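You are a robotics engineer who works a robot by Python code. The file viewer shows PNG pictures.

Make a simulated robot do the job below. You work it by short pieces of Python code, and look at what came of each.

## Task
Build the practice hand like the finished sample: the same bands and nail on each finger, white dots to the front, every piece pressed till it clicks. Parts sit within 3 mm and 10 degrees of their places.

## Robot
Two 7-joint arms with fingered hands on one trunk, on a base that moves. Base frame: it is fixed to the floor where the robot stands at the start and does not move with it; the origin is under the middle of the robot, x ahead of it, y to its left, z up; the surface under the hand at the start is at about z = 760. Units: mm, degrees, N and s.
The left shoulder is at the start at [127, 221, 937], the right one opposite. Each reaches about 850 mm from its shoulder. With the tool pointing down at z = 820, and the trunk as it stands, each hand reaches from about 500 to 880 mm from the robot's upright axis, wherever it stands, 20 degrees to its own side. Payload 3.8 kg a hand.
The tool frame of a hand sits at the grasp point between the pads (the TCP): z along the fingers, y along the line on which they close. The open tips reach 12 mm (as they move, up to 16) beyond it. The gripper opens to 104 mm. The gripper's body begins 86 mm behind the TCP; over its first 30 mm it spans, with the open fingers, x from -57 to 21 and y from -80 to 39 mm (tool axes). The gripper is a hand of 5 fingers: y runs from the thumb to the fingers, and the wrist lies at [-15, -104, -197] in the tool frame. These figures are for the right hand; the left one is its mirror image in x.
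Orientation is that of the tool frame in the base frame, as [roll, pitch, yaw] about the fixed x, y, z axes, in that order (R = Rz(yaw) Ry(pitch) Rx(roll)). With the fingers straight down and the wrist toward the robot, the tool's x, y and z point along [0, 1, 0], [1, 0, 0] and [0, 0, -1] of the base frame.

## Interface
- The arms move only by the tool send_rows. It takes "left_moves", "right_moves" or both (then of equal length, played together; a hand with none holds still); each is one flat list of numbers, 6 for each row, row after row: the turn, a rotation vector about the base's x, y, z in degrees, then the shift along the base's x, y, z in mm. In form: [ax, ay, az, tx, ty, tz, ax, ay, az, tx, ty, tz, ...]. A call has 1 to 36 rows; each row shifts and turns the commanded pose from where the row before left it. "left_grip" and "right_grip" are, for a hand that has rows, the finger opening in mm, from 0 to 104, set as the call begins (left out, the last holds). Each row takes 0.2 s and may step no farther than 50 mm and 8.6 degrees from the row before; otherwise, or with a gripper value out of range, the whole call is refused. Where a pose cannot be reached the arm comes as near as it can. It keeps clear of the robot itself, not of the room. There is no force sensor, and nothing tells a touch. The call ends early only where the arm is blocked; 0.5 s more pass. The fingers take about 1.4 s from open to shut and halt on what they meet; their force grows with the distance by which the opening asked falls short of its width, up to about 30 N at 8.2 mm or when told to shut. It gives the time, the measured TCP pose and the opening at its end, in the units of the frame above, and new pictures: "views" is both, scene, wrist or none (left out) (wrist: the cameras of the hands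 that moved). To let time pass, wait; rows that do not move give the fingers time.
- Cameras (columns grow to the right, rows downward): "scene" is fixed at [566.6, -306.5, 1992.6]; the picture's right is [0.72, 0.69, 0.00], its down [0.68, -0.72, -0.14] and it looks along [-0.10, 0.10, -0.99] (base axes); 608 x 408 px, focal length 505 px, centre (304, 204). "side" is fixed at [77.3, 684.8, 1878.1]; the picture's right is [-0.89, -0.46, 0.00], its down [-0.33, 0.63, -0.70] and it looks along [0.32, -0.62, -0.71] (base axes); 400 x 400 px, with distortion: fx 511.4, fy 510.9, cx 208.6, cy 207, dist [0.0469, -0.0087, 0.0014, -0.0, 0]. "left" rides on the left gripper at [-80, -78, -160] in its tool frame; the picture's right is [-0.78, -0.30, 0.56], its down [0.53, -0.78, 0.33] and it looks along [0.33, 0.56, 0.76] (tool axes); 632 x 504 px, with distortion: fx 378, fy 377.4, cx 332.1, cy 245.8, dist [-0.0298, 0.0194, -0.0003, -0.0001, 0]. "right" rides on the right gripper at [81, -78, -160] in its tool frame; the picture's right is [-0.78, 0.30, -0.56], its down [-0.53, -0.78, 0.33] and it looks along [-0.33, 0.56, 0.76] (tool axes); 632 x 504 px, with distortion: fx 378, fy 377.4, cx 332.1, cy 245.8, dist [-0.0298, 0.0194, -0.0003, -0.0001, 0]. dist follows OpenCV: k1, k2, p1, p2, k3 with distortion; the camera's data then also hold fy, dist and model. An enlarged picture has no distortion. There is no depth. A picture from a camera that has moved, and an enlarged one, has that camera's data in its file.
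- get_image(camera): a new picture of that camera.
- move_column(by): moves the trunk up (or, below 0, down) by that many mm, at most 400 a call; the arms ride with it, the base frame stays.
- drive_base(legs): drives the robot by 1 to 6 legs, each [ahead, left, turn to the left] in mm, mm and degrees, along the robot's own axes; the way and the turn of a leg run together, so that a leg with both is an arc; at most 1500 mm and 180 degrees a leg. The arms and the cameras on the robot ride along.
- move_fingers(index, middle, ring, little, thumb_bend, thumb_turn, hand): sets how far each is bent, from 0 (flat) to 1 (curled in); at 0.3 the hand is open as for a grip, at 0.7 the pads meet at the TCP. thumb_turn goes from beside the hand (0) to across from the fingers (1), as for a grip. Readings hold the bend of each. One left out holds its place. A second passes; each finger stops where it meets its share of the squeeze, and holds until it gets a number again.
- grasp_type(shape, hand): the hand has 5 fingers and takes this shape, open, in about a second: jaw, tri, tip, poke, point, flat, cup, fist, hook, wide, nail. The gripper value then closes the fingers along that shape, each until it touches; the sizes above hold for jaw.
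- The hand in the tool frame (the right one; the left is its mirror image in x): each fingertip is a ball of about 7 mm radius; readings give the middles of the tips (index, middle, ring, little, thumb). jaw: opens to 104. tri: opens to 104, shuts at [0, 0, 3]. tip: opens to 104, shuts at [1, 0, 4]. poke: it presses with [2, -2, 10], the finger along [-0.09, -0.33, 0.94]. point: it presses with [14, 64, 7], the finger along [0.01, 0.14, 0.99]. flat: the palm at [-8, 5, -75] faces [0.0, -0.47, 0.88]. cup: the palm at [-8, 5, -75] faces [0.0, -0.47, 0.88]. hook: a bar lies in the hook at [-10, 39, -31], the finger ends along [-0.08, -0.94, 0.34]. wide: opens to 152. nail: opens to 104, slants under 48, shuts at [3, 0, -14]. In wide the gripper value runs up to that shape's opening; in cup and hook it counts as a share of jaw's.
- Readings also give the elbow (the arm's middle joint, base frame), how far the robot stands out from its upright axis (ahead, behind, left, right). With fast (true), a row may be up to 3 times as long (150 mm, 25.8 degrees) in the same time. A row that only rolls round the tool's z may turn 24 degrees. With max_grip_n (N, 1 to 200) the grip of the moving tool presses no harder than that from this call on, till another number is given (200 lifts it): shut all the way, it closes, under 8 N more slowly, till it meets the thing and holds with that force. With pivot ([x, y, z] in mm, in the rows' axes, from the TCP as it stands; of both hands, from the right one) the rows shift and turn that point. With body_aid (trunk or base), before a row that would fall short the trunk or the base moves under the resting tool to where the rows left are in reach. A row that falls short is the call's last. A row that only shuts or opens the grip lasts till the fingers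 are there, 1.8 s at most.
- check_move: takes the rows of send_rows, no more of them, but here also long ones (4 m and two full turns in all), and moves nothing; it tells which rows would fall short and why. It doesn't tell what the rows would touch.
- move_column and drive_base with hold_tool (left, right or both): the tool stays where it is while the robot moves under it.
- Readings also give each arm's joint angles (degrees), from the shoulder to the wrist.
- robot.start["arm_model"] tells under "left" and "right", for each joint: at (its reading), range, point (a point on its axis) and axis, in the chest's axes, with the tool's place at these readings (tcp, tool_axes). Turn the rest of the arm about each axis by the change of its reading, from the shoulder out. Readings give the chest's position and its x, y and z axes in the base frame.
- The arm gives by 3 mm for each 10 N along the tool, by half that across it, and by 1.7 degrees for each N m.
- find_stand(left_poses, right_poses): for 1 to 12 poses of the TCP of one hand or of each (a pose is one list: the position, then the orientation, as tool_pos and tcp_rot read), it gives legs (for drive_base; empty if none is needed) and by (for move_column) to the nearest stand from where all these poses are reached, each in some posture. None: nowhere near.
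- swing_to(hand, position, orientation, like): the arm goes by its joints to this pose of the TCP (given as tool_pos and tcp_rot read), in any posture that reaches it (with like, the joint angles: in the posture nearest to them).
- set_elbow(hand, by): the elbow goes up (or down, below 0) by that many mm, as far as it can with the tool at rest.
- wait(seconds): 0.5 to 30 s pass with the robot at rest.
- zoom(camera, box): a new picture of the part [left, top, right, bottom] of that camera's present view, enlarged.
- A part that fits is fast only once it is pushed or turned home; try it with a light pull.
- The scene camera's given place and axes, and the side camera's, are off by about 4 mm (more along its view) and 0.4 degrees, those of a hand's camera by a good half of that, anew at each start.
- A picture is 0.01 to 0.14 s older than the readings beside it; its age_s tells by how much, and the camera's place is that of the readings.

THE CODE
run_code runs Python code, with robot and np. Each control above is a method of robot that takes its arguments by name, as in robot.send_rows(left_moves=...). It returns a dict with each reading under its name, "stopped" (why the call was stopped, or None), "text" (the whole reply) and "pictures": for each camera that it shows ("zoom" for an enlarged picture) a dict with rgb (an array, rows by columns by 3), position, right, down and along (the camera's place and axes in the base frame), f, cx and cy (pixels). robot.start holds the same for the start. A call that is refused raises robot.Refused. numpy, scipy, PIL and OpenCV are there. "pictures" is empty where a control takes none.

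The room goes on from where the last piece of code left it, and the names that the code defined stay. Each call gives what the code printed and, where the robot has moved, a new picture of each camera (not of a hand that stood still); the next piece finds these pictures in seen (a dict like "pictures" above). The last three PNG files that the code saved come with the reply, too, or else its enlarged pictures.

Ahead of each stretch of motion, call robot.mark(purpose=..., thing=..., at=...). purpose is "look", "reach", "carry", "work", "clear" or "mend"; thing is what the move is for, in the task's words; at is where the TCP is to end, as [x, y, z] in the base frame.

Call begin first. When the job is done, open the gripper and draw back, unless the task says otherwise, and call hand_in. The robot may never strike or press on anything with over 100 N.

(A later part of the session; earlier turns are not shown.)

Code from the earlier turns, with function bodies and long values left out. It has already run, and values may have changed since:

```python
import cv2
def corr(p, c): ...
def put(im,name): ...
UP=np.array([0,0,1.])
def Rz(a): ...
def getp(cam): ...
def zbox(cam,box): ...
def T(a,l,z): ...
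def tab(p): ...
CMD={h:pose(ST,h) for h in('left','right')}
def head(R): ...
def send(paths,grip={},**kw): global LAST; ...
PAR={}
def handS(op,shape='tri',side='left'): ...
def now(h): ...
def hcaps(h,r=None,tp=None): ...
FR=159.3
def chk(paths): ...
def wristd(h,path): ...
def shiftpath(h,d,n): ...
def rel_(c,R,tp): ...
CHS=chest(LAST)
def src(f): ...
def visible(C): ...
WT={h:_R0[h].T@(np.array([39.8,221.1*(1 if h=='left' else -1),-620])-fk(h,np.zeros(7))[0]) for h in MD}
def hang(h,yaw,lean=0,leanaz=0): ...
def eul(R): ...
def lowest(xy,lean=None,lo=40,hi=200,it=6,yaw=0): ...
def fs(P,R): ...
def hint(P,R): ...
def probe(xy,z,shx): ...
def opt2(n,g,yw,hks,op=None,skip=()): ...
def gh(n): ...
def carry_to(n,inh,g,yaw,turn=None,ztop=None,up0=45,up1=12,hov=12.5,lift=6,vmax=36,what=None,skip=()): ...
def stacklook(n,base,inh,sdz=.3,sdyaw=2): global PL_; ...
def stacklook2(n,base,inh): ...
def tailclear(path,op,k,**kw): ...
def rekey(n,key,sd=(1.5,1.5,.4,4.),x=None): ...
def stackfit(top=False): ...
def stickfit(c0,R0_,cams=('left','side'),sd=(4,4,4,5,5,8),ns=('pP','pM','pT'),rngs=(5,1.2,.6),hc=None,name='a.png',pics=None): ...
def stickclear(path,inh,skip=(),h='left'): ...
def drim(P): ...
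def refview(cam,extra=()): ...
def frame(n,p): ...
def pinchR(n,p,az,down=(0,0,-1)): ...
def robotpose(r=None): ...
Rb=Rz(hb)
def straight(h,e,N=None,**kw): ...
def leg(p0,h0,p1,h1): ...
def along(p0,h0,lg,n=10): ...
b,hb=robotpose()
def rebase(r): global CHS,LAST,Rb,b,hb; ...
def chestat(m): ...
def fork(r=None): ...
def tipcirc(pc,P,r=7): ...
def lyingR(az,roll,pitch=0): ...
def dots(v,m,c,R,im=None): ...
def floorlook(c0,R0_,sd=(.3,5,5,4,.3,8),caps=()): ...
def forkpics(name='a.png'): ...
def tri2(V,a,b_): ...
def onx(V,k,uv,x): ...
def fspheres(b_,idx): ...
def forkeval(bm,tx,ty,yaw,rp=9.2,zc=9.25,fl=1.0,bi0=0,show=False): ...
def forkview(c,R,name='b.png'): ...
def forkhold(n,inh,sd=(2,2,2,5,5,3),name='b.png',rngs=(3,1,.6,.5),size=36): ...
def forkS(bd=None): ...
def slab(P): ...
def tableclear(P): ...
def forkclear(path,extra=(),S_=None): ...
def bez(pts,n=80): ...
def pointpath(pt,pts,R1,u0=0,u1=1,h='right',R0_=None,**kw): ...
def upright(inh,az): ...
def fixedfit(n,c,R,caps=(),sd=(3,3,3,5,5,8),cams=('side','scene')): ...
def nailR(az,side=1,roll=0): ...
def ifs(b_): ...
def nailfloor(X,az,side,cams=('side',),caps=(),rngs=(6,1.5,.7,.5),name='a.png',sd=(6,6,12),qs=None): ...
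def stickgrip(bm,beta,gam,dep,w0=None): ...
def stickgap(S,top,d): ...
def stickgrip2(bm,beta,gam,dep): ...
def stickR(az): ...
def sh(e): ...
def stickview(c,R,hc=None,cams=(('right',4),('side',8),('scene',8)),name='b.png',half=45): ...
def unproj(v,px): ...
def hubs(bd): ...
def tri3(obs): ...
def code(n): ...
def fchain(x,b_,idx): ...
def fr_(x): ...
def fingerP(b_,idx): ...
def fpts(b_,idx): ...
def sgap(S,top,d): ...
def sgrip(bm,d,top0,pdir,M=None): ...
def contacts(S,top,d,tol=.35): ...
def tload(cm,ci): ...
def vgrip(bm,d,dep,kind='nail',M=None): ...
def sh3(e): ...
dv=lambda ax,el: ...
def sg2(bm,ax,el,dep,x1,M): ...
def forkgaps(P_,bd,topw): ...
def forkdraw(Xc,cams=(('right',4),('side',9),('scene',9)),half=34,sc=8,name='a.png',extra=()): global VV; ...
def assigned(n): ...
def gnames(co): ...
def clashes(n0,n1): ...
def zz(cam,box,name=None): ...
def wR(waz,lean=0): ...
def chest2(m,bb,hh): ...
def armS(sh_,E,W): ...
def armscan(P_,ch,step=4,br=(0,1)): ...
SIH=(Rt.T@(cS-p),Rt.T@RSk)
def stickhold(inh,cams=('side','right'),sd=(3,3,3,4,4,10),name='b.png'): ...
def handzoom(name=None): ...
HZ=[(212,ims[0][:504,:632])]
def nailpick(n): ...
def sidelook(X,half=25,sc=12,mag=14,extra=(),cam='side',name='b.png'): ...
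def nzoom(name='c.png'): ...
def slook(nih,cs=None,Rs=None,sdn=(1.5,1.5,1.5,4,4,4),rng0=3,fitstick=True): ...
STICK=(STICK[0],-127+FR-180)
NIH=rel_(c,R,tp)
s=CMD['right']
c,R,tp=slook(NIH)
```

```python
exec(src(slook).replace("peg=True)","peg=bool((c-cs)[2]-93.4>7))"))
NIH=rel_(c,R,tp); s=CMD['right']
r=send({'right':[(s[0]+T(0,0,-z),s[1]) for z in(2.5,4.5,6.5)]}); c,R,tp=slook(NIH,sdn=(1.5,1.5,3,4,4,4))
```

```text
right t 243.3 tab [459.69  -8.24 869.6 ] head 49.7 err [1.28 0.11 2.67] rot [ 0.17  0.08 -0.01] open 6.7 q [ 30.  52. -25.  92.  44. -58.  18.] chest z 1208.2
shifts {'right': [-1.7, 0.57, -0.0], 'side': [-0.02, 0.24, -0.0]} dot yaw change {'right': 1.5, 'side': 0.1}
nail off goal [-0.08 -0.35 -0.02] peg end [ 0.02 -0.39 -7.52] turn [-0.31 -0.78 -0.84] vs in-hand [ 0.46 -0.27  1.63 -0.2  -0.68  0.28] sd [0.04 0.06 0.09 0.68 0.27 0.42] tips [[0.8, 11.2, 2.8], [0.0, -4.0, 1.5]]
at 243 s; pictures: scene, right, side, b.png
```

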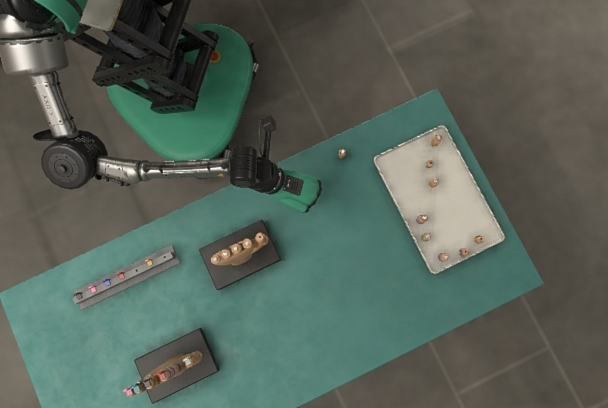

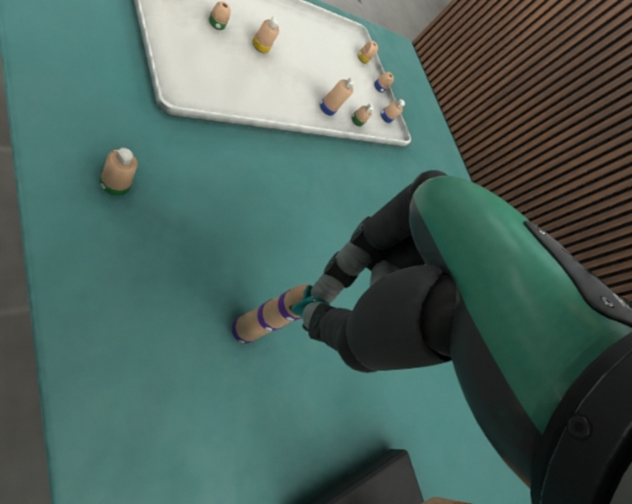

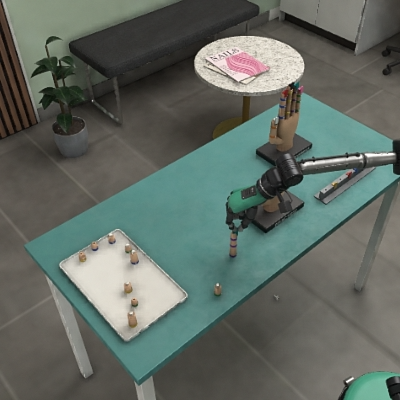

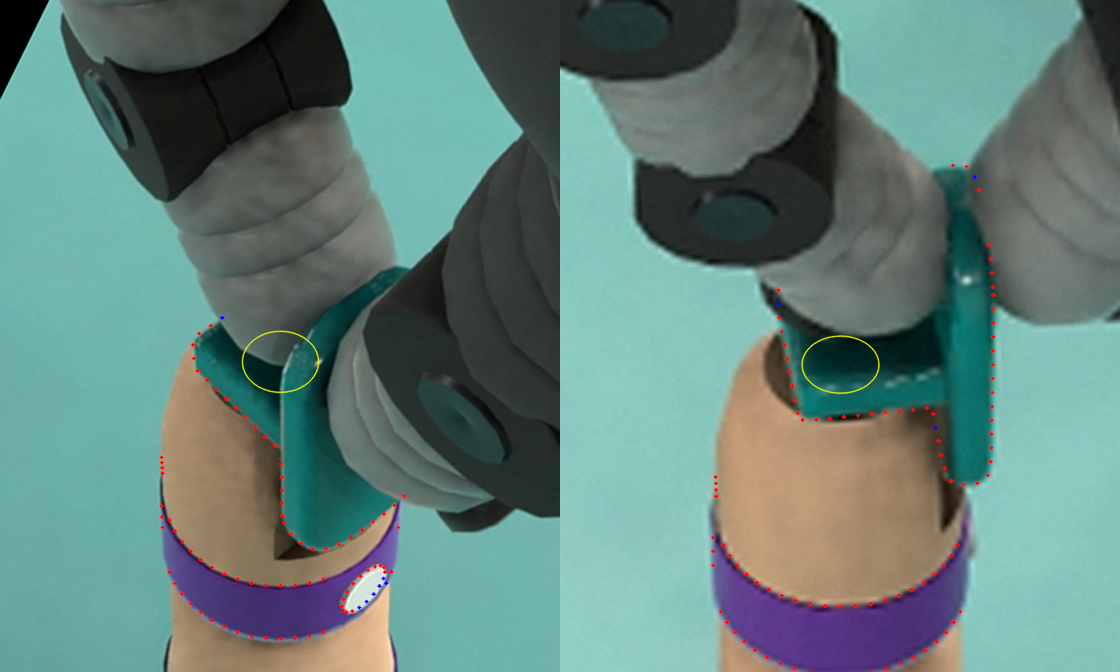

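```python
NIH=rel_(c,R,tp); s=CMD['right']
r=send({'right':[(s[0]+T(0,0,-z),s[1]) for z in(2,4)]}); c,R,tp=slook(NIH,sdn=(1.5,1.5,3,4,4,4)); NIH=rel_(c,R,tp); print('nail in tool',NIH[0])
```

```text
right t 244.1 tab [459.03  -7.64 868.  ] head 49.5 err [0.63 0.71 5.07] rot [ 0.48 -0.18 -0.21] open 7.0 q [ 30.  52. -25.  92.  44. -57.  18.] chest z 1208.5
shifts {'right': [0.52, 0.28, -0.0], 'side': [-0.26, 0.7, -0.0]} dot yaw change {'right': 1.7, 'side': 0.1}
nail off goal [ 0.01 -0.2  -0.15] peg end [ 0.07 -0.24 -7.65] turn [-0.26 -0.47 -0.76] vs in-hand [ 0.55 -0.11  0.62 -0.3  -0.58  0.06] sd [0.04 0.06 0.09 0.61 0.28 0.41] tips [[0.8, 11.2, 2.8], [0.0, -4.0, 1.5]]
nail in tool [ 1.55 11.57 16.24]
at 244 s; pictures: scene, side, b.png
```

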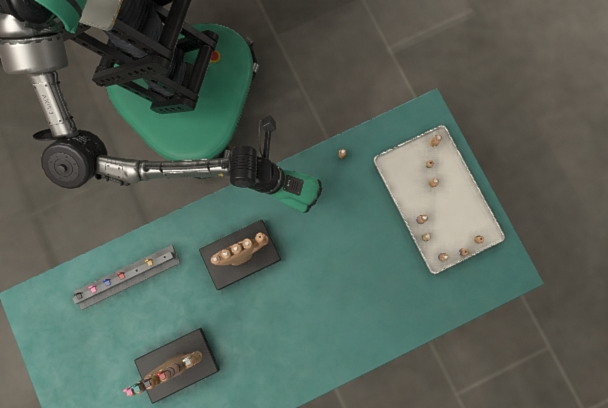

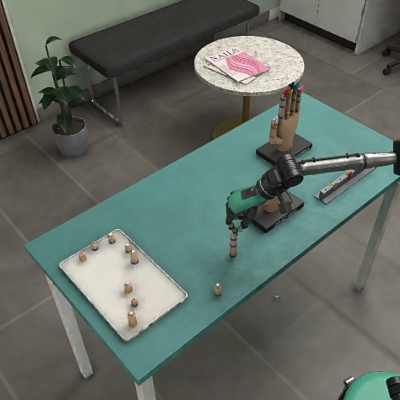

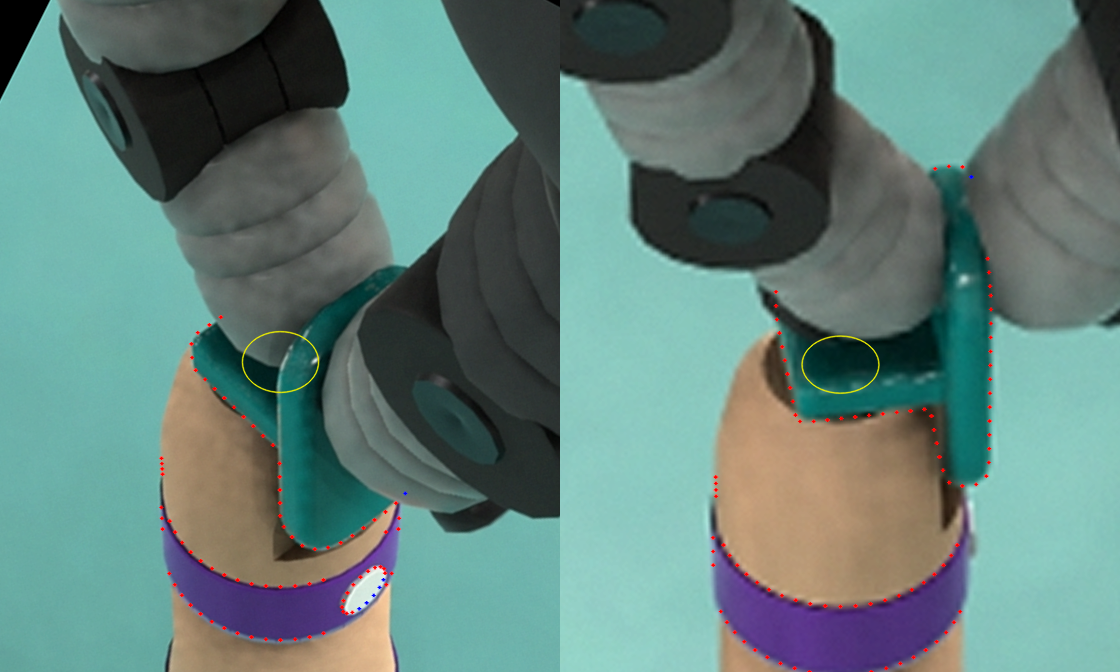

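```python
robot.mark(purpose='carry',thing='purple finger by its teal nail (pull test, then to reach the fallen white nail)',at=[float(x) for x in CMD['right'][0]+UP*13])
s=CMD['right']; r=send({'right':[(s[0]+UP*z,s[1]) for z in(3,6.5,9.5,13)]}); nzoom()
def hang(name='b.png',cams=('side','right'),sd=(3,3,3,4,4,5)):
    """the purple finger hanging from the pinch: foot and axis in the world and in the tool"""
    global SIH
    p,Rt=now('right'); c0,R0n=p+Rt@SIH[0],Rt@SIH[1]; n0=c0+R0n@UP*93.4
    nc=[(n0+R0n@np.array(x),r) for x,r in [([8.3,y,z],3.6) for y in(-4,0,4) for z in(-8,-4,0,4,8,12)]+[([x,y,2],4) for x in(-2,3) for y in(-3,3)]]; out={}
    for cam,nm in zip(cams,(name,'a.png')):
        c,R=stickfit(c0,R0n,cams=(cam,),sd=sd,hc=hcaps('right',tp=(p,Rt))+nc,name=nm); out[cam]=(c,R); o=(Rt.T@(c-p),Rt.T@R)
        print('   ',cam,'foot in tool',o[0].round(1),'top',(o[0]+o[1][:,2]*93.4).round(1),'L',np.linalg.norm(o[0]-WT['right']).round(1))
        if cam=='right': SIH=o
    return out
SIH=(NIH[0]-NIH[1][:,2]*93.4,NIH[1]); o=hang()
```

```text
right t 245.2 tab [459.58  -9.36 876.6 ] head 49.7 err [ 1.17 -1.01  0.67] rot [ 0.03  0.07 -0.01] open 6.8 q [ 30.  52. -25.  93.  44. -59.  18.] chest z 1207.9
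[238.3, 245.2]
stick foot [464.98  -1.78 766.23] axis [ 1.31  1.44 57.27] dot rel -129.4 sd [0.26 1.73 2.2  0.14 0.09 4.83]
    side foot in tool [  1.7   4.3 111.3] top [ 0.8 12.2 18.2] L 327.5
stick foot [464.04  -1.34 766.67] axis [ 1.44  1.36 57.27] dot rel -126.1 sd [0.21 0.19 0.67 0.07 0.1  0.37]
    right foot in tool [  2.7   4.1 110.8] top [ 1.5 11.9 17.8] L 327.0
at 246 s; pictures: scene, right, side, c.png, b.png, a.png
```

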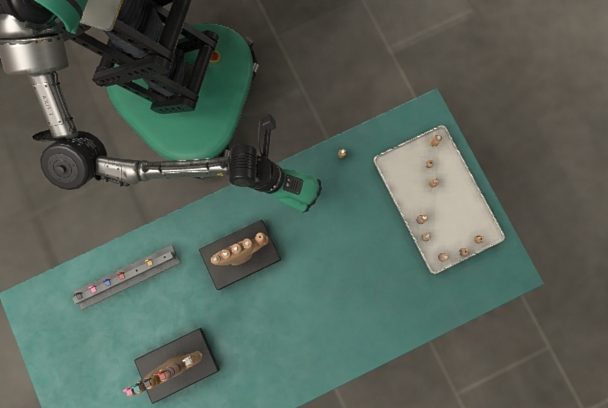

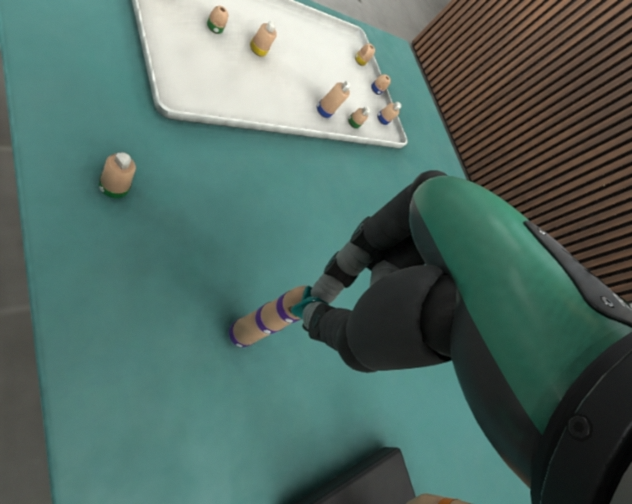

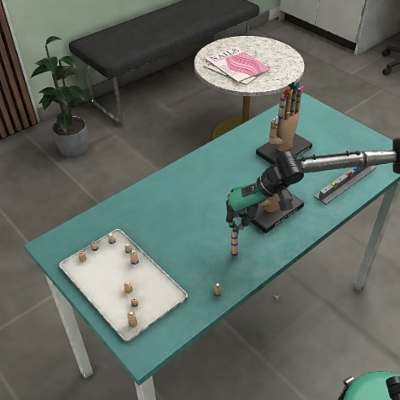

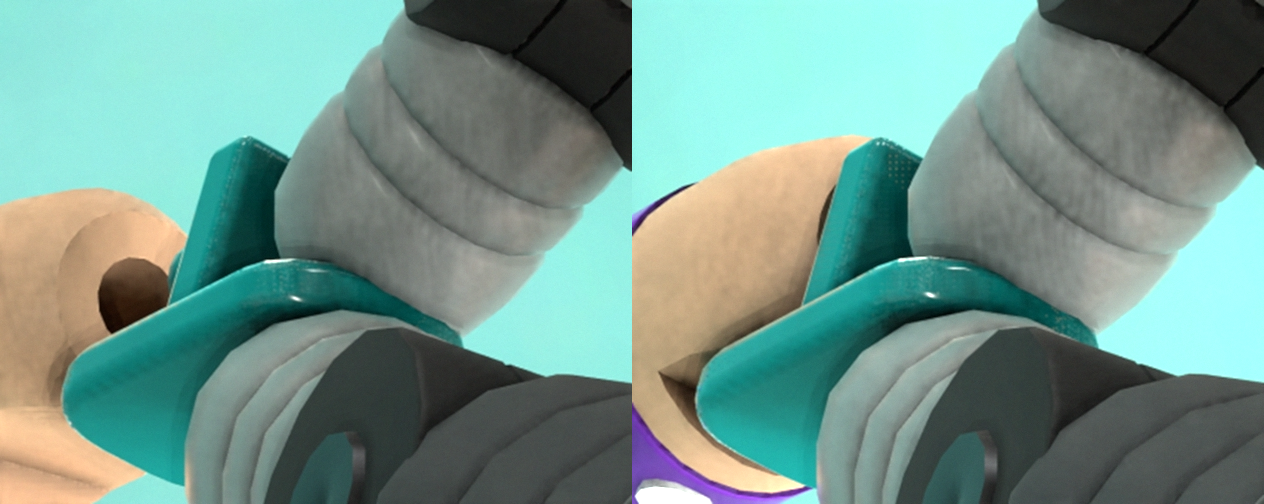

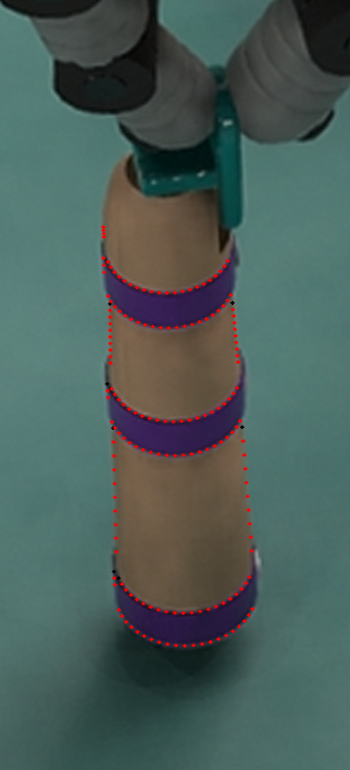

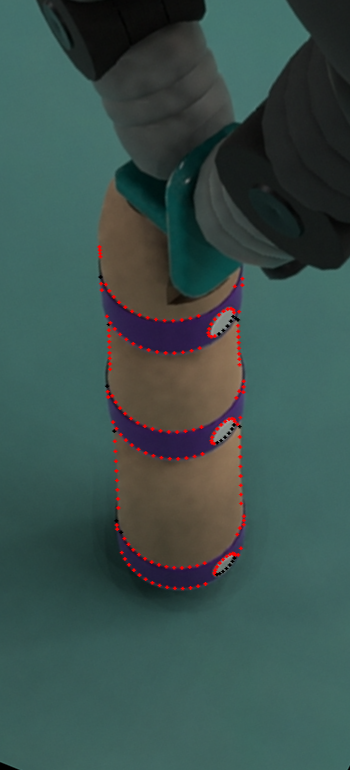

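```python
LAST=robot.wait(seconds=4); nzoom(); o=hang(cams=('right',))
def flow(a,b_,box):
    g=lambda im:cv2.cvtColor(im,cv2.COLOR_RGB2GRAY).astype(np.float32); x0,y0,x1,y1=box; r_=cv2.matchTemplate(g(b_),g(a)[y0:y1,x0:x1],cv2.TM_CCOEFF_NORMED); j,i=np.unravel_index(r_.argmax(),r_.shape); return i-x0,j-y0,round(float(r_.max()),2)
for nm,bx in(('plate top',(230,245,340,305)),('plate low',(50,340,130,450)),('block',(190,125,280,200)),('index',(330,60,500,200)),('thumb',(300,340,450,480))): print(nm,flow(HZ[-2][1],HZ[-1][1],bx))
```

```text
[245.2, 249.7]
stick foot [464.31  -0.87 766.56] axis [ 1.26  1.17 57.27] dot rel -125.8 sd [0.22 0.21 0.67 0.08 0.1  0.38]
    right foot in tool [  2.7   4.5 110.9] top [ 1.5 12.  17.8] L 327.2
plate top (np.int64(1), np.int64(0), 0.98)
plate low (np.int64(0), np.int64(3), 0.99)
block (np.int64(0), np.int64(2), 0.99)
index (np.int64(0), np.int64(0), 0.97)
thumb (np.int64(0), np.int64(0), 1.0)
at 250 s; pictures: scene, side, c.png, b.png
```

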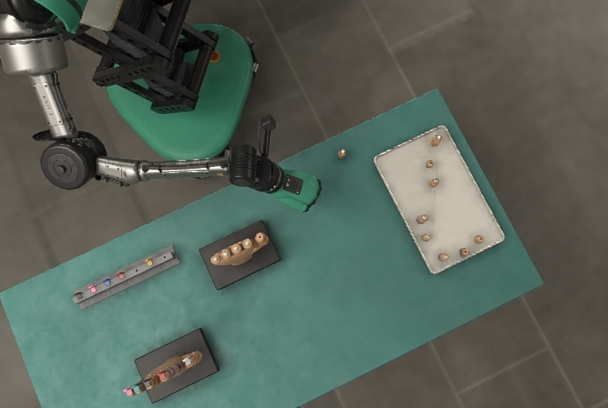

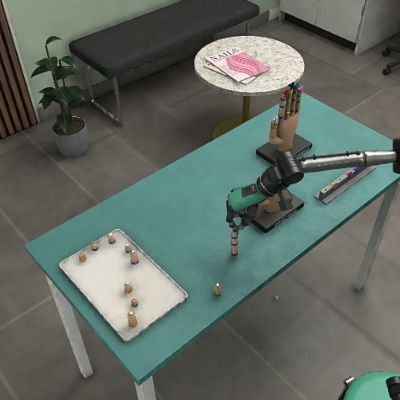

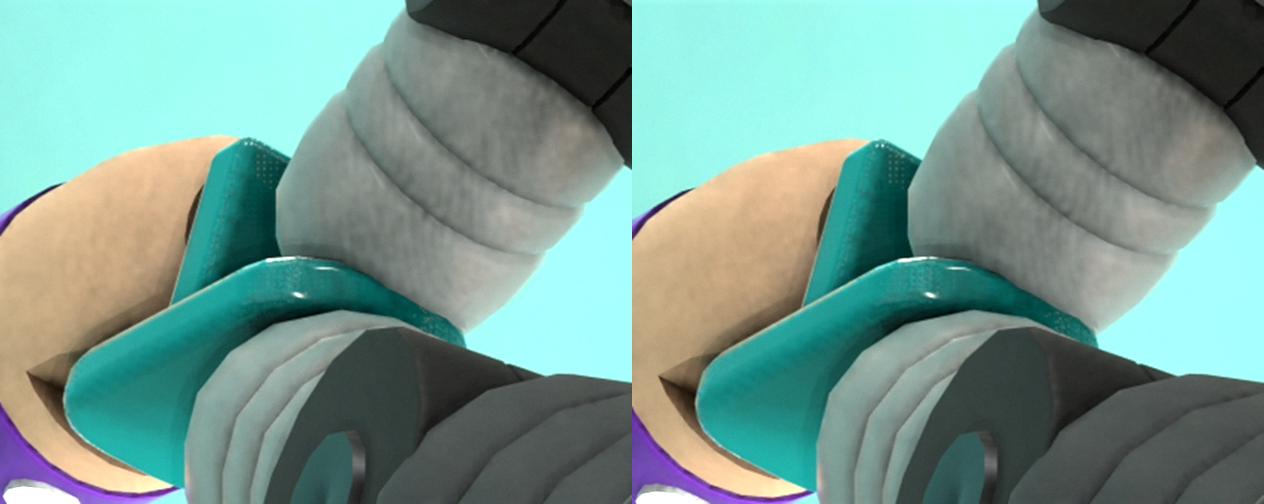

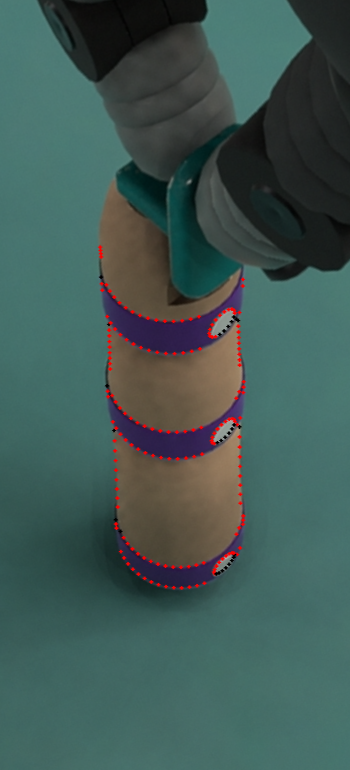

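```python
FOOT=SIH[0].copy(); STICK0=STICK; STICK=None
def wR(waz):
    """tool orientation with the stick upright and the wrist toward table azimuth waz"""
    R=SIH[1].T; v=tab(R@(WT['right']-FOOT)); return Rz(waz-np.degrees(np.arctan2(v[1],v[0])))@R
s=CMD['right']; f0=s[0]+s[1]@FOOT; print(tab(s[1]@(WT['right']-FOOT)))
f1=b+Rb@[229,-340,325]; R1=wR(-122); print(tab(f1),head(R1))
path=pointpath(FOOT,[f0+T(-30,-10,70),T(200,-90,880),T(215,-200,700),f1+UP*120,f1],R1,v0=8,v1=8,vmax=44,acc=9)
print(len(path),[tab(x[0]+x[1]@FOOT).round().tolist() for x in path],wristd('right',path).round())
def stickS(): return np.r_[handS(4,'tip','right'),[(81,-78,-160,22),(-15,-104,-197,42),(-15,-45,-125,38)],[[*(SIH[0]+SIH[1]@UP*z),9] for z in(9,20,40,60,80)]]
forkclear(path,S_=stickS()); print(chk({'right':path}))
for k in(len(path)//2,-1): armscan(path[k],CHS,6,(0,))
```

```text
[ -69.76 -104.84  302.01]
[ 222.31 -254.12  325.  ] 52.034213611554094
21 [[458.0, -2.0, 776.0], [443.0, -7.0, 789.0], [419.0, -17.0, 803.0], [386.0, -33.0, 812.0], [349.0, -54.0, 811.0], [315.0, -77.0, 800.0], [287.0, -101.0, 779.0], [265.0, -125.0, 751.0], [249.0, -146.0, 717.0], [238.0, -165.0, 681.0], [231.0, -183.0, 642.0], [226.0, -198.0, 603.0], [223.0, -212.0, 562.0], [222.0, -224.0, 521.0], [221.0, -234.0, 479.0], [221.0, -242.0, 439.0], [222.0, -248.0, 405.0], [222.0, -251.0, 376.0], [222.0, -253.0, 353.0], [222.0, -254.0, 336.0], [222.0, -254.0, 325.0]] [458. 440. 411. 374. 332. 297. 272. 261. 265. 282. 307. 339. 374. 412. 452. 490. 524. 552. 574. 590. 601.]
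clear [(10, 'slab'), (22, 'slab'), (35, 'slab'), (46, 'slab'), (51, 'slab'), (50, 'slab'), (57, 'slab'), (71, 'slab'), (88, 'slab'), (87, 'slab'), (75, 'slab'), (74, 'slab'), (74, 'slab'), (76, 'slab'), (84, 'slab'), (105, 'slab'), (132, 'slab'), (154, 'slab'), (169, 'slab'), (177, 'slab'), (182, 'slab')]
True
shoulder [   3. -320. 1204.] wrist [ 160. -292.  942.] d 307.1
0 0 [-40.  -1.  20. 132.  28. -50. -24.] elbow [-119. -463.  978.] lim 22.0 edge 230.0
0 270 [-65.  83.   8. 132. -20. -40.  95.] elbow [ 205. -529. 1166.] lim 1.0 edge 230.0
0 300 [-55.  55.   7. 132.  -0. -35.  53.] elbow [  95. -577. 1095.] lim 11.0 edge 230.0
0 330 [-48.  27.  12. 132.  19. -39.  10.] elbow [ -23. -552. 1026.] lim 18.0 edge 230.0
shoulder [   3. -320. 1204.] wrist [ 151. -368.  624.] d 601.4
0 0 [ -11.   12.    6.   41.  139.  -22. -137.] elbow [  17. -401.  922.] lim 25.0 edge 191.0
0 30 [  -7.    2.   34.   41.  100.  -30. -126.] elbow [  -3. -365.  914.] lim 25.0 edge 191.0
0 60 [   1.   -6.   62.   41.   73.  -40. -127.] elbow [  -3. -324.  911.] lim 17.0 edge 191.0
0 90 [  12.   -8.   91.   41.   49.  -49. -134.] elbow [  17. -287.  913.] lim 15.0 edge 191.0
0 120 [  22.   -5.  120.   41.   27.  -55. -144.] elbow [  52. -265.  920.] lim 18.0 edge 189.0
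0 150 [  30.    3.  149.   41.    5.  -58. -155.] elbow [  92. -264.  931.] lim -2.0 edge 183.0
0 240 [  23.   32. -124.   41.  -62.  -44.  174.] elbow [ 148. -362.  953.] lim -2.0 edge 169.0
0 270 [ 11.  35. -88.  41. -87. -35. 170.] elbow [ 128. -398.  951.] lim 2.0 edge 174.0
0 300 [  -2.   32.  -54.   41. -119.  -25.  174.] elbow [  93. -420.  943.] lim -2.0 edge 182.0
at 250 s; pictures: scene, side
```

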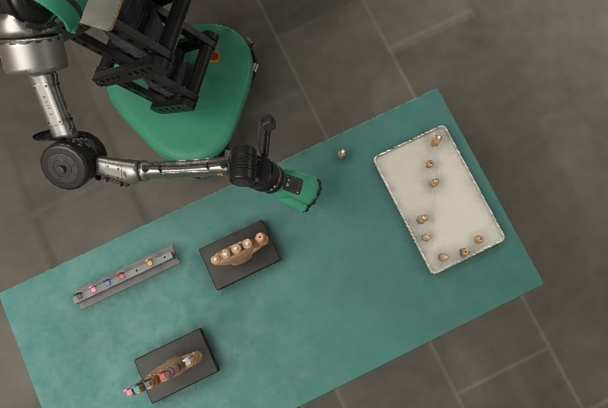

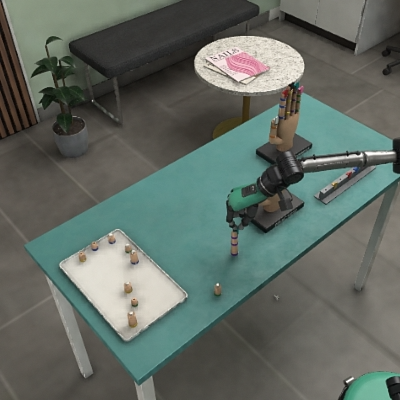

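```python
path=pointpath(FOOT,[f0+T(-30,0,70),T(215,10,870),T(235,-30,640),f1+T(10,60,120),f1],R1,v0=8,v1=8,vmax=44,acc=9)
print(len(path),[tab(x[0]+x[1]@FOOT).round().tolist() for x in path],wristd('right',path).round())
assert forkclear(path,S_=stickS())>8 and chk({'right':path}) and wristd('right',path).min()>300
robot.mark(purpose='mend',thing='white nail on the floor under the table (reach for it with the purple finger)',at=[float(x) for x in path[-1][0]])
r=send({'right':path}); print(tab(np.array(r['right_elbow']))); nzoom(); o=hang(cams=('right',))
```

```text
20 [[457.0, 1.0, 776.0], [441.0, 1.0, 791.0], [413.0, 1.0, 803.0], [374.0, -1.0, 806.0], [333.0, -8.0, 793.0], [301.0, -19.0, 766.0], [278.0, -33.0, 732.0], [262.0, -50.0, 694.0], [251.0, -68.0, 656.0], [243.0, -87.0, 617.0], [238.0, -107.0, 579.0], [234.0, -128.0, 540.0], [232.0, -149.0, 502.0], [230.0, -172.0, 464.0], [228.0, -194.0, 428.0], [227.0, -213.0, 397.0], [225.0, -228.0, 371.0], [224.0, -240.0, 351.0], [223.0, -249.0, 335.0], [222.0, -254.0, 325.0]] [459. 442. 416. 382. 350. 330. 322. 326. 338. 356. 380. 407. 437. 469. 502. 531. 556. 576. 591. 601.]
clear [(10, 'slab'), (22, 'slab'), (36, 'slab'), (44, 'slab'), (37, 'slab'), (38, 'slab'), (57, 'slab'), (76, 'slab'), (62, 'slab'), (57, 'slab'), (59, 'slab'), (62, 'slab'), (67, 'slab'), (83, 'slab'), (108, 'slab'), (135, 'slab'), (154, 'slab'), (169, 'slab'), (176, 'slab'), (182, 'slab')]
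right t 254.4 tab [ 215.39 -265.61  436.3 ] head 51.8 err [ 0.26 -0.13  1.12] rot [-0.23  0.16 -0.28] open 5.6 q [-11.  12.   7.  42. -44.  21.  45.] chest z 1207.2
[  14.98 -398.64  922.7 ]
[249.7, 254.4]
stick foot [ 223.61 -252.88  327.91] axis [-0.71 -1.11 57.28] dot rel -123.3 sd [0.25 0.22 0.75 0.08 0.09 0.38]
    right foot in tool [  2.8   6.4 110.3] top [ 1.6 11.4 17.1] L 327.3
at 255 s; pictures: scene, right, side, c.png, b.png
```

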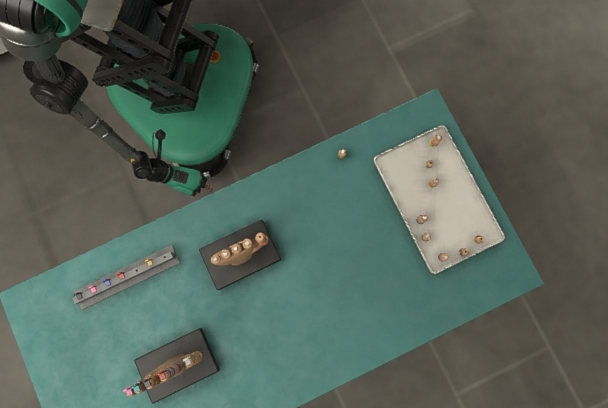

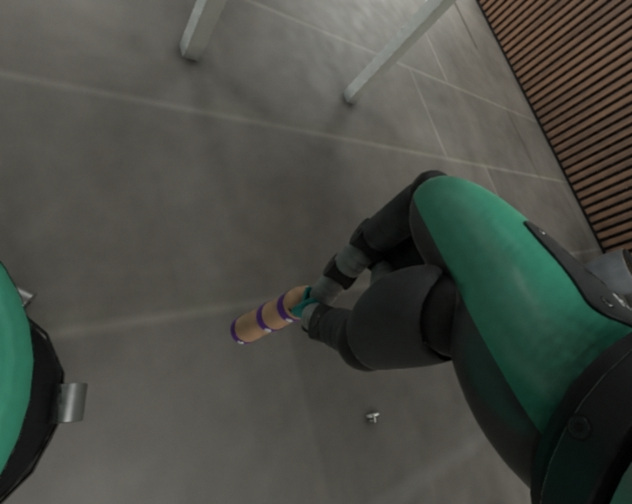

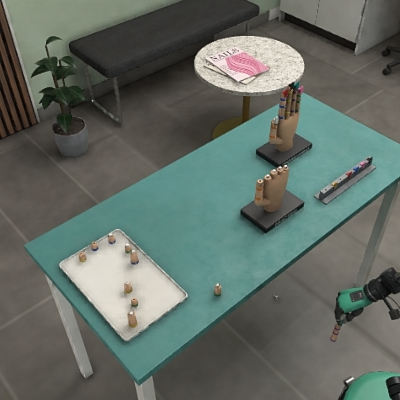

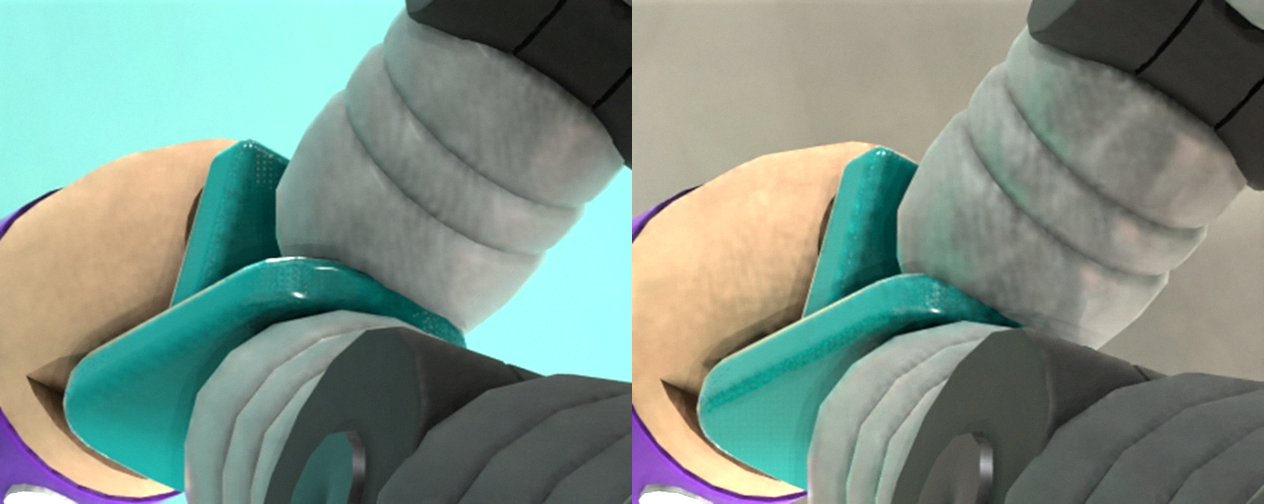

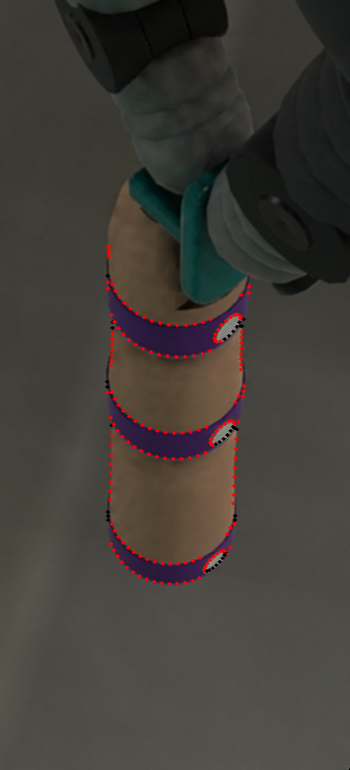

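```python
robot.mark(purpose='mend',thing='white nail on the floor under the table (reach for it with the purple finger)',at=[float(x) for x in CMD['right'][0]-UP*280])
r=robot.move_column(by=-280); rebase(r); SH=CHS[0]+CHS[1]@[39.6,-221.1,0]; print('shoulder',tab(SH),'robot frame',Rb.T@(SH-b),'elbow',tab(np.array(r['right_elbow'])),r['stands out'])
nzoom(); o=hang(cams=('side','right'))
```

```text
robot [-183.7 -196.8    0. ] rel heading 48.0 chest [-135.9, -65.2, 892.3] [0.7655, 0.3914, -0.5107] [0.0, 456.0] stopped None
left t 258.8 tab [-91.44 361.09 643.2 ] head 14.8 err [0. 0. 0.] rot [0. 0. 0.] open 28.0 q [   8.   52.   32.  135. -106.   81.  170.] chest z 892.3
right t 258.8 tab [ 216.17 -263.71  157.5 ] head 51.8 err [0. 0. 0.] rot [0. 0. 0.] open 6.0 q [-12.  17.   2.  68. -19.  18.  32.] chest z 892.3
shoulder [  82.54 -232.39  872.09] robot frame [ 151.71 -221.63  872.09] elbow [  31.   -417.28  649.  ] [535.0, 382.0, 536.0, 416.0]
[254.4, 258.8]
stick foot [ 223.84 -253.65   47.88] axis [-0.01 -0.68 57.3 ] dot rel -123.8 sd [0.85 1.18 2.58 0.12 0.12 4.13]
    side foot in tool [  2.1   4.8 109.1] top [ 0.8 11.4 16. ] L 325.6
stick foot [ 223.29 -252.68   46.19] axis [ 0.21 -0.8  57.29] dot rel -123.6 sd [0.21 0.21 0.71 0.08 0.1  0.39]
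    right foot in tool [  3.2   5.1 110.8] top [ 1.4 11.7 17.7] L 327.4
at 259 s; pictures: scene, right, left, side, c.png, b.png, a.png
```

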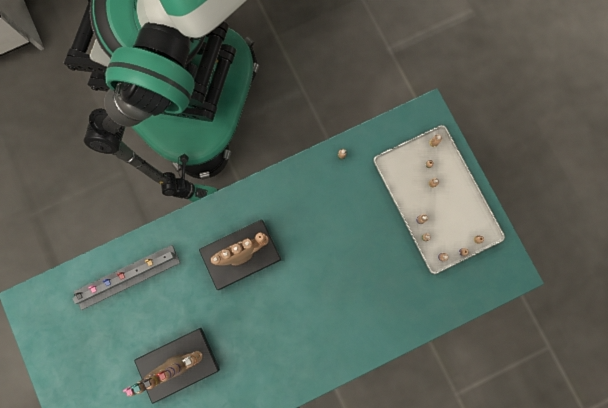

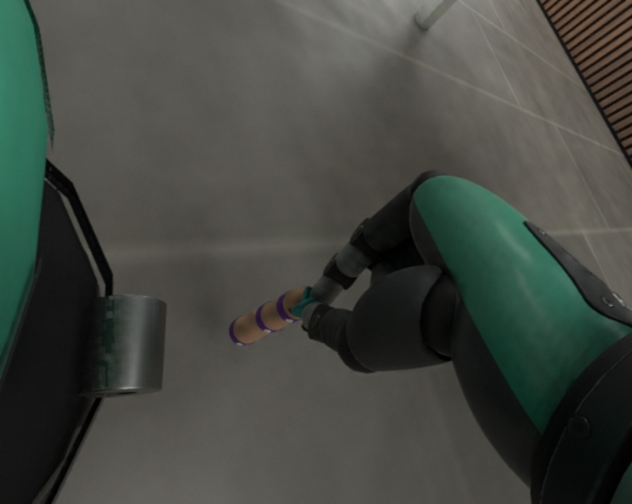

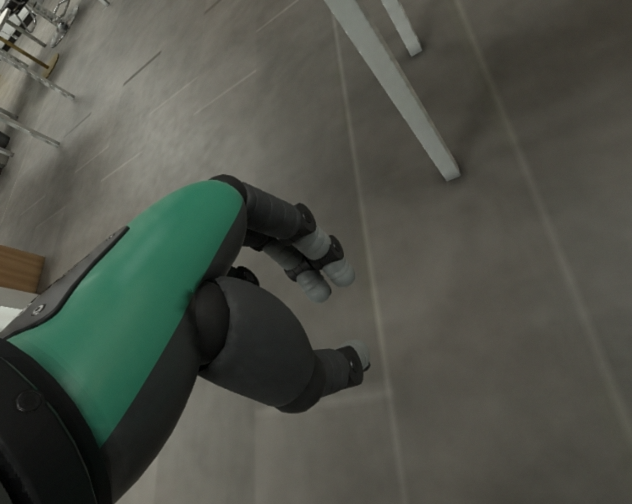

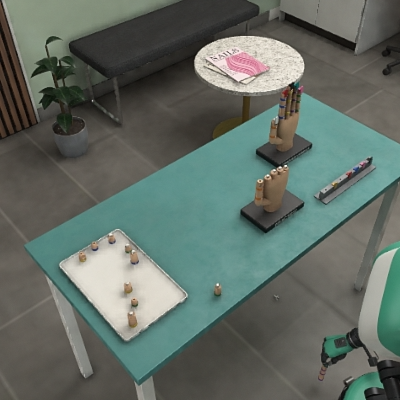

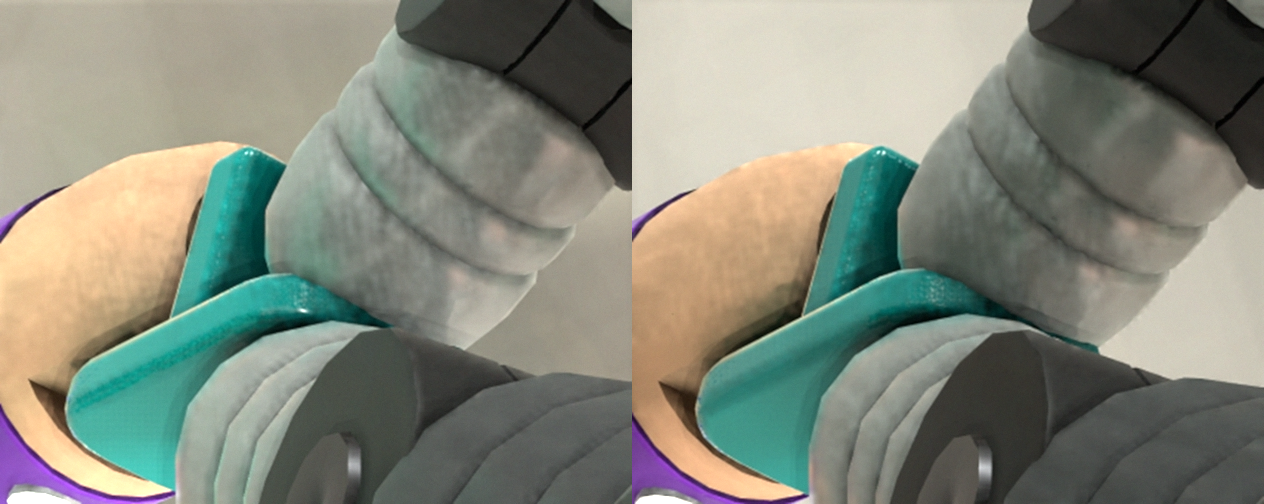

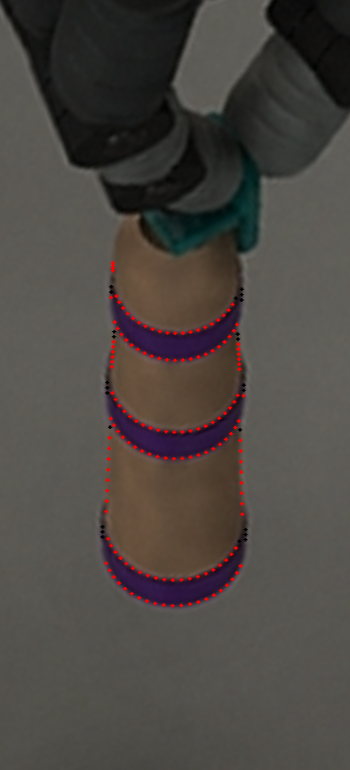

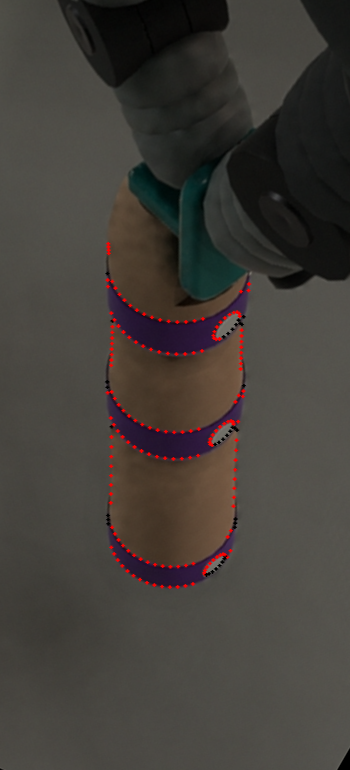

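```python
ps=corr(getp('scene'),PAR['scene'])
for px in((25,48),(0,57),(0,10),(12,25)):
    o_,d_=unproj(ps,px); print(px,[tab(o_+d_*((z-o_[2])/d_[2])).round().tolist() for z in(0,400,800)])
q=zbox('scene',[0,0,150,100]); put(np.clip(q['rgb']*1.8,0,255).astype(np.uint8),'a.png')
h2=60+FR-180; b2=T(238,-430,0)-Rz(h2)@[151.7,-221.6,0]; lg=leg(b,hb,b2,h2); print(tab(b2),lg)
relF=Rb.T@(CMD['right'][0]+CMD['right'][1]@FOOT-b); relL=Rb.T@(CMD['left'][0]-b); relE=Rb.T@(np.array(LAST['right_elbow'])-b)
for p_,h_ in along(b,hb,lg,4): print(tab(p_).round(),round(h_+180-FR),'foot',tab(p_+Rz(h_)@relF).round(),'elbow',tab(p_+Rz(h_)@relE).round(),'left',tab(p_+Rz(h_)@relL).round(),'rear',tab(p_+Rz(h_)@[-382,0,0]).round())
ch=(b2+Rz(h2)@Rb.T@(CHS[0]-b),Rz(h2)@Rb.T@CHS[1]); FOOT=SIH[0].copy()
R=wR(180); armscan((T(615,-433,4)-R@FOOT,R),ch,6,(0,))
```

```text
(25, 48) [[-747.0, -738.0, 0.0], [-469.0, -608.0, 400.0], [-190.0, -477.0, 800.0]]
(0, 57) [[-756.0, -848.0, 0.0], [-476.0, -695.0, 400.0], [-195.0, -542.0, 800.0]]
(0, 10) [[-955.0, -773.0, 0.0], [-635.0, -635.0, 400.0], [-315.0, -498.0, 800.0]]
(12, 25) [[-868.0, -751.0, 0.0], [-566.0, -618.0, 400.0], [-263.0, -485.0, 800.0]]
[ -29.76 -450.58    0.  ] [-115.0195861638751, -274.17131927050866, 12.000000000000002]
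[-150. -263.    0.] 51 foot [ 259. -297.   47.] elbow [  76. -472.  649.] left [-87. 299. 643.] rear [-391. -560.    0.]
[-113. -328.    0.] 54 foot [ 297. -340.   47.] elbow [ 123. -525.  649.] left [-80. 237. 643.] rear [-338. -637.    0.]
[ -73. -390.    0.] 57 foot [ 337. -381.   47.] elbow [ 173. -574.  649.] left [-69. 175. 643.] rear [-281. -711.    0.]
[ -30. -451.    0.] 60 foot [ 380. -420.   47.] elbow [ 226. -622.  649.] left [-56. 114. 643.] rear [-221. -781.    0.]
shoulder [ 238. -430.  872.] wrist [ 483. -433.  304.] d 619.0
0 0 [ 29.  21.  -1.  24. -69. -19. 135.] elbow [ 339. -462.  598.] lim 37.0 edge 22.0
0 30 [ 31.  15.  28.  24. -96. -13. 132.] elbow [ 327. -450.  593.] lim 38.0 edge 29.0
0 60 [  35.   10.   56.   24. -140.   -8.  147.] elbow [ 322. -433.  591.] lim 24.0 edge 32.0
0 90 [  42.    8.   85.   24.  147.   -8. -169.] elbow [ 325. -416.  592.] lim 3.0 edge 30.0
0 120 [  48.    9.  113.   24.  100.  -12. -151.] elbow [ 336. -403.  597.] lim 21.0 edge 24.0
0 150 [  53.   13.  142.   24.   72.  -18. -153.] elbow [ 352. -397.  604.] lim 5.0 edge 14.0
0 270 [ 44.  33. -96.  24.  -8. -29. 165.] elbow [ 382. -447.  617.] lim 7.0 edge -7.0
0 300 [ 37.  31. -63.  24. -28. -27. 154.] elbow [ 371. -460.  612.] lim 18.0 edge 1.0
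0 330 [ 31.  27. -31.  24. -48. -24. 143.] elbow [ 355. -466.  605.] lim 29.0 edge 11.0
at 259 s; pictures: a.png
```

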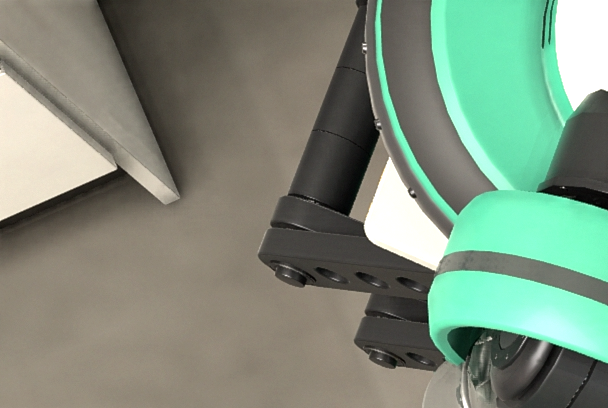

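```python
robot.mark(purpose='mend',thing='white nail on the floor under the table (reach for it with the purple finger)',at=[float(x) for x in b2+Rz(h2)@Rb.T@(CMD['right'][0]-b)])
r=robot.drive_base(legs=[lg]); rebase(r); SH=CHS[0]+CHS[1]@[39.6,-221.1,0]; print('shoulder',tab(SH),'elbow',tab(np.array(r['right_elbow'])))
nzoom(); o=hang(cams=('side','right'))
```

```text
robot [ -31.  -451.5    0. ] rel heading 59.9 chest [-97.1, -335.4, 891.2] [0.6663, 0.543, -0.5111] [-1.0, 455.0] stopped None
left t 261.7 tab [-58.72 114.65 640.6 ] head 26.8 err [0. 0. 0.] rot [0. 0. 0.] open 28.0 q [   8.   52.   32.  135. -106.   81.  170.] chest z 891.2
right t 261.7 tab [ 375.66 -432.86  156.1 ] head 64.0 err [0. 0. 0.] rot [0. 0. 0.] open 6.0 q [-12.  17.   2.  68. -19.  19.  32.] chest z 891.2
shoulder [ 236.08 -429.53  871.07] elbow [ 225.86 -620.63  648.5 ]
[258.8, 261.7]
stick foot [ 379.37 -421.77   47.2 ] axis [ 0.2 -0.5 57.3] dot rel -111.1 sd [1.11 1.24 2.45 0.13 0.14 4.69]
    side foot in tool [  2.1   4.3 109.9] top [ 0.7 11.1 16.8] L 326.2
stick foot [ 378.79 -420.44   46.74] axis [ 0.23 -0.84 57.29] dot rel -111.4 sd [0.23 0.22 0.73 0.08 0.1  0.39]
    right foot in tool [  3.2   5.2 110.4] top [ 1.5 11.6 17.3] L 327.0
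at 263 s; pictures: scene, right, left, side, c.png, b.png, a.png
```

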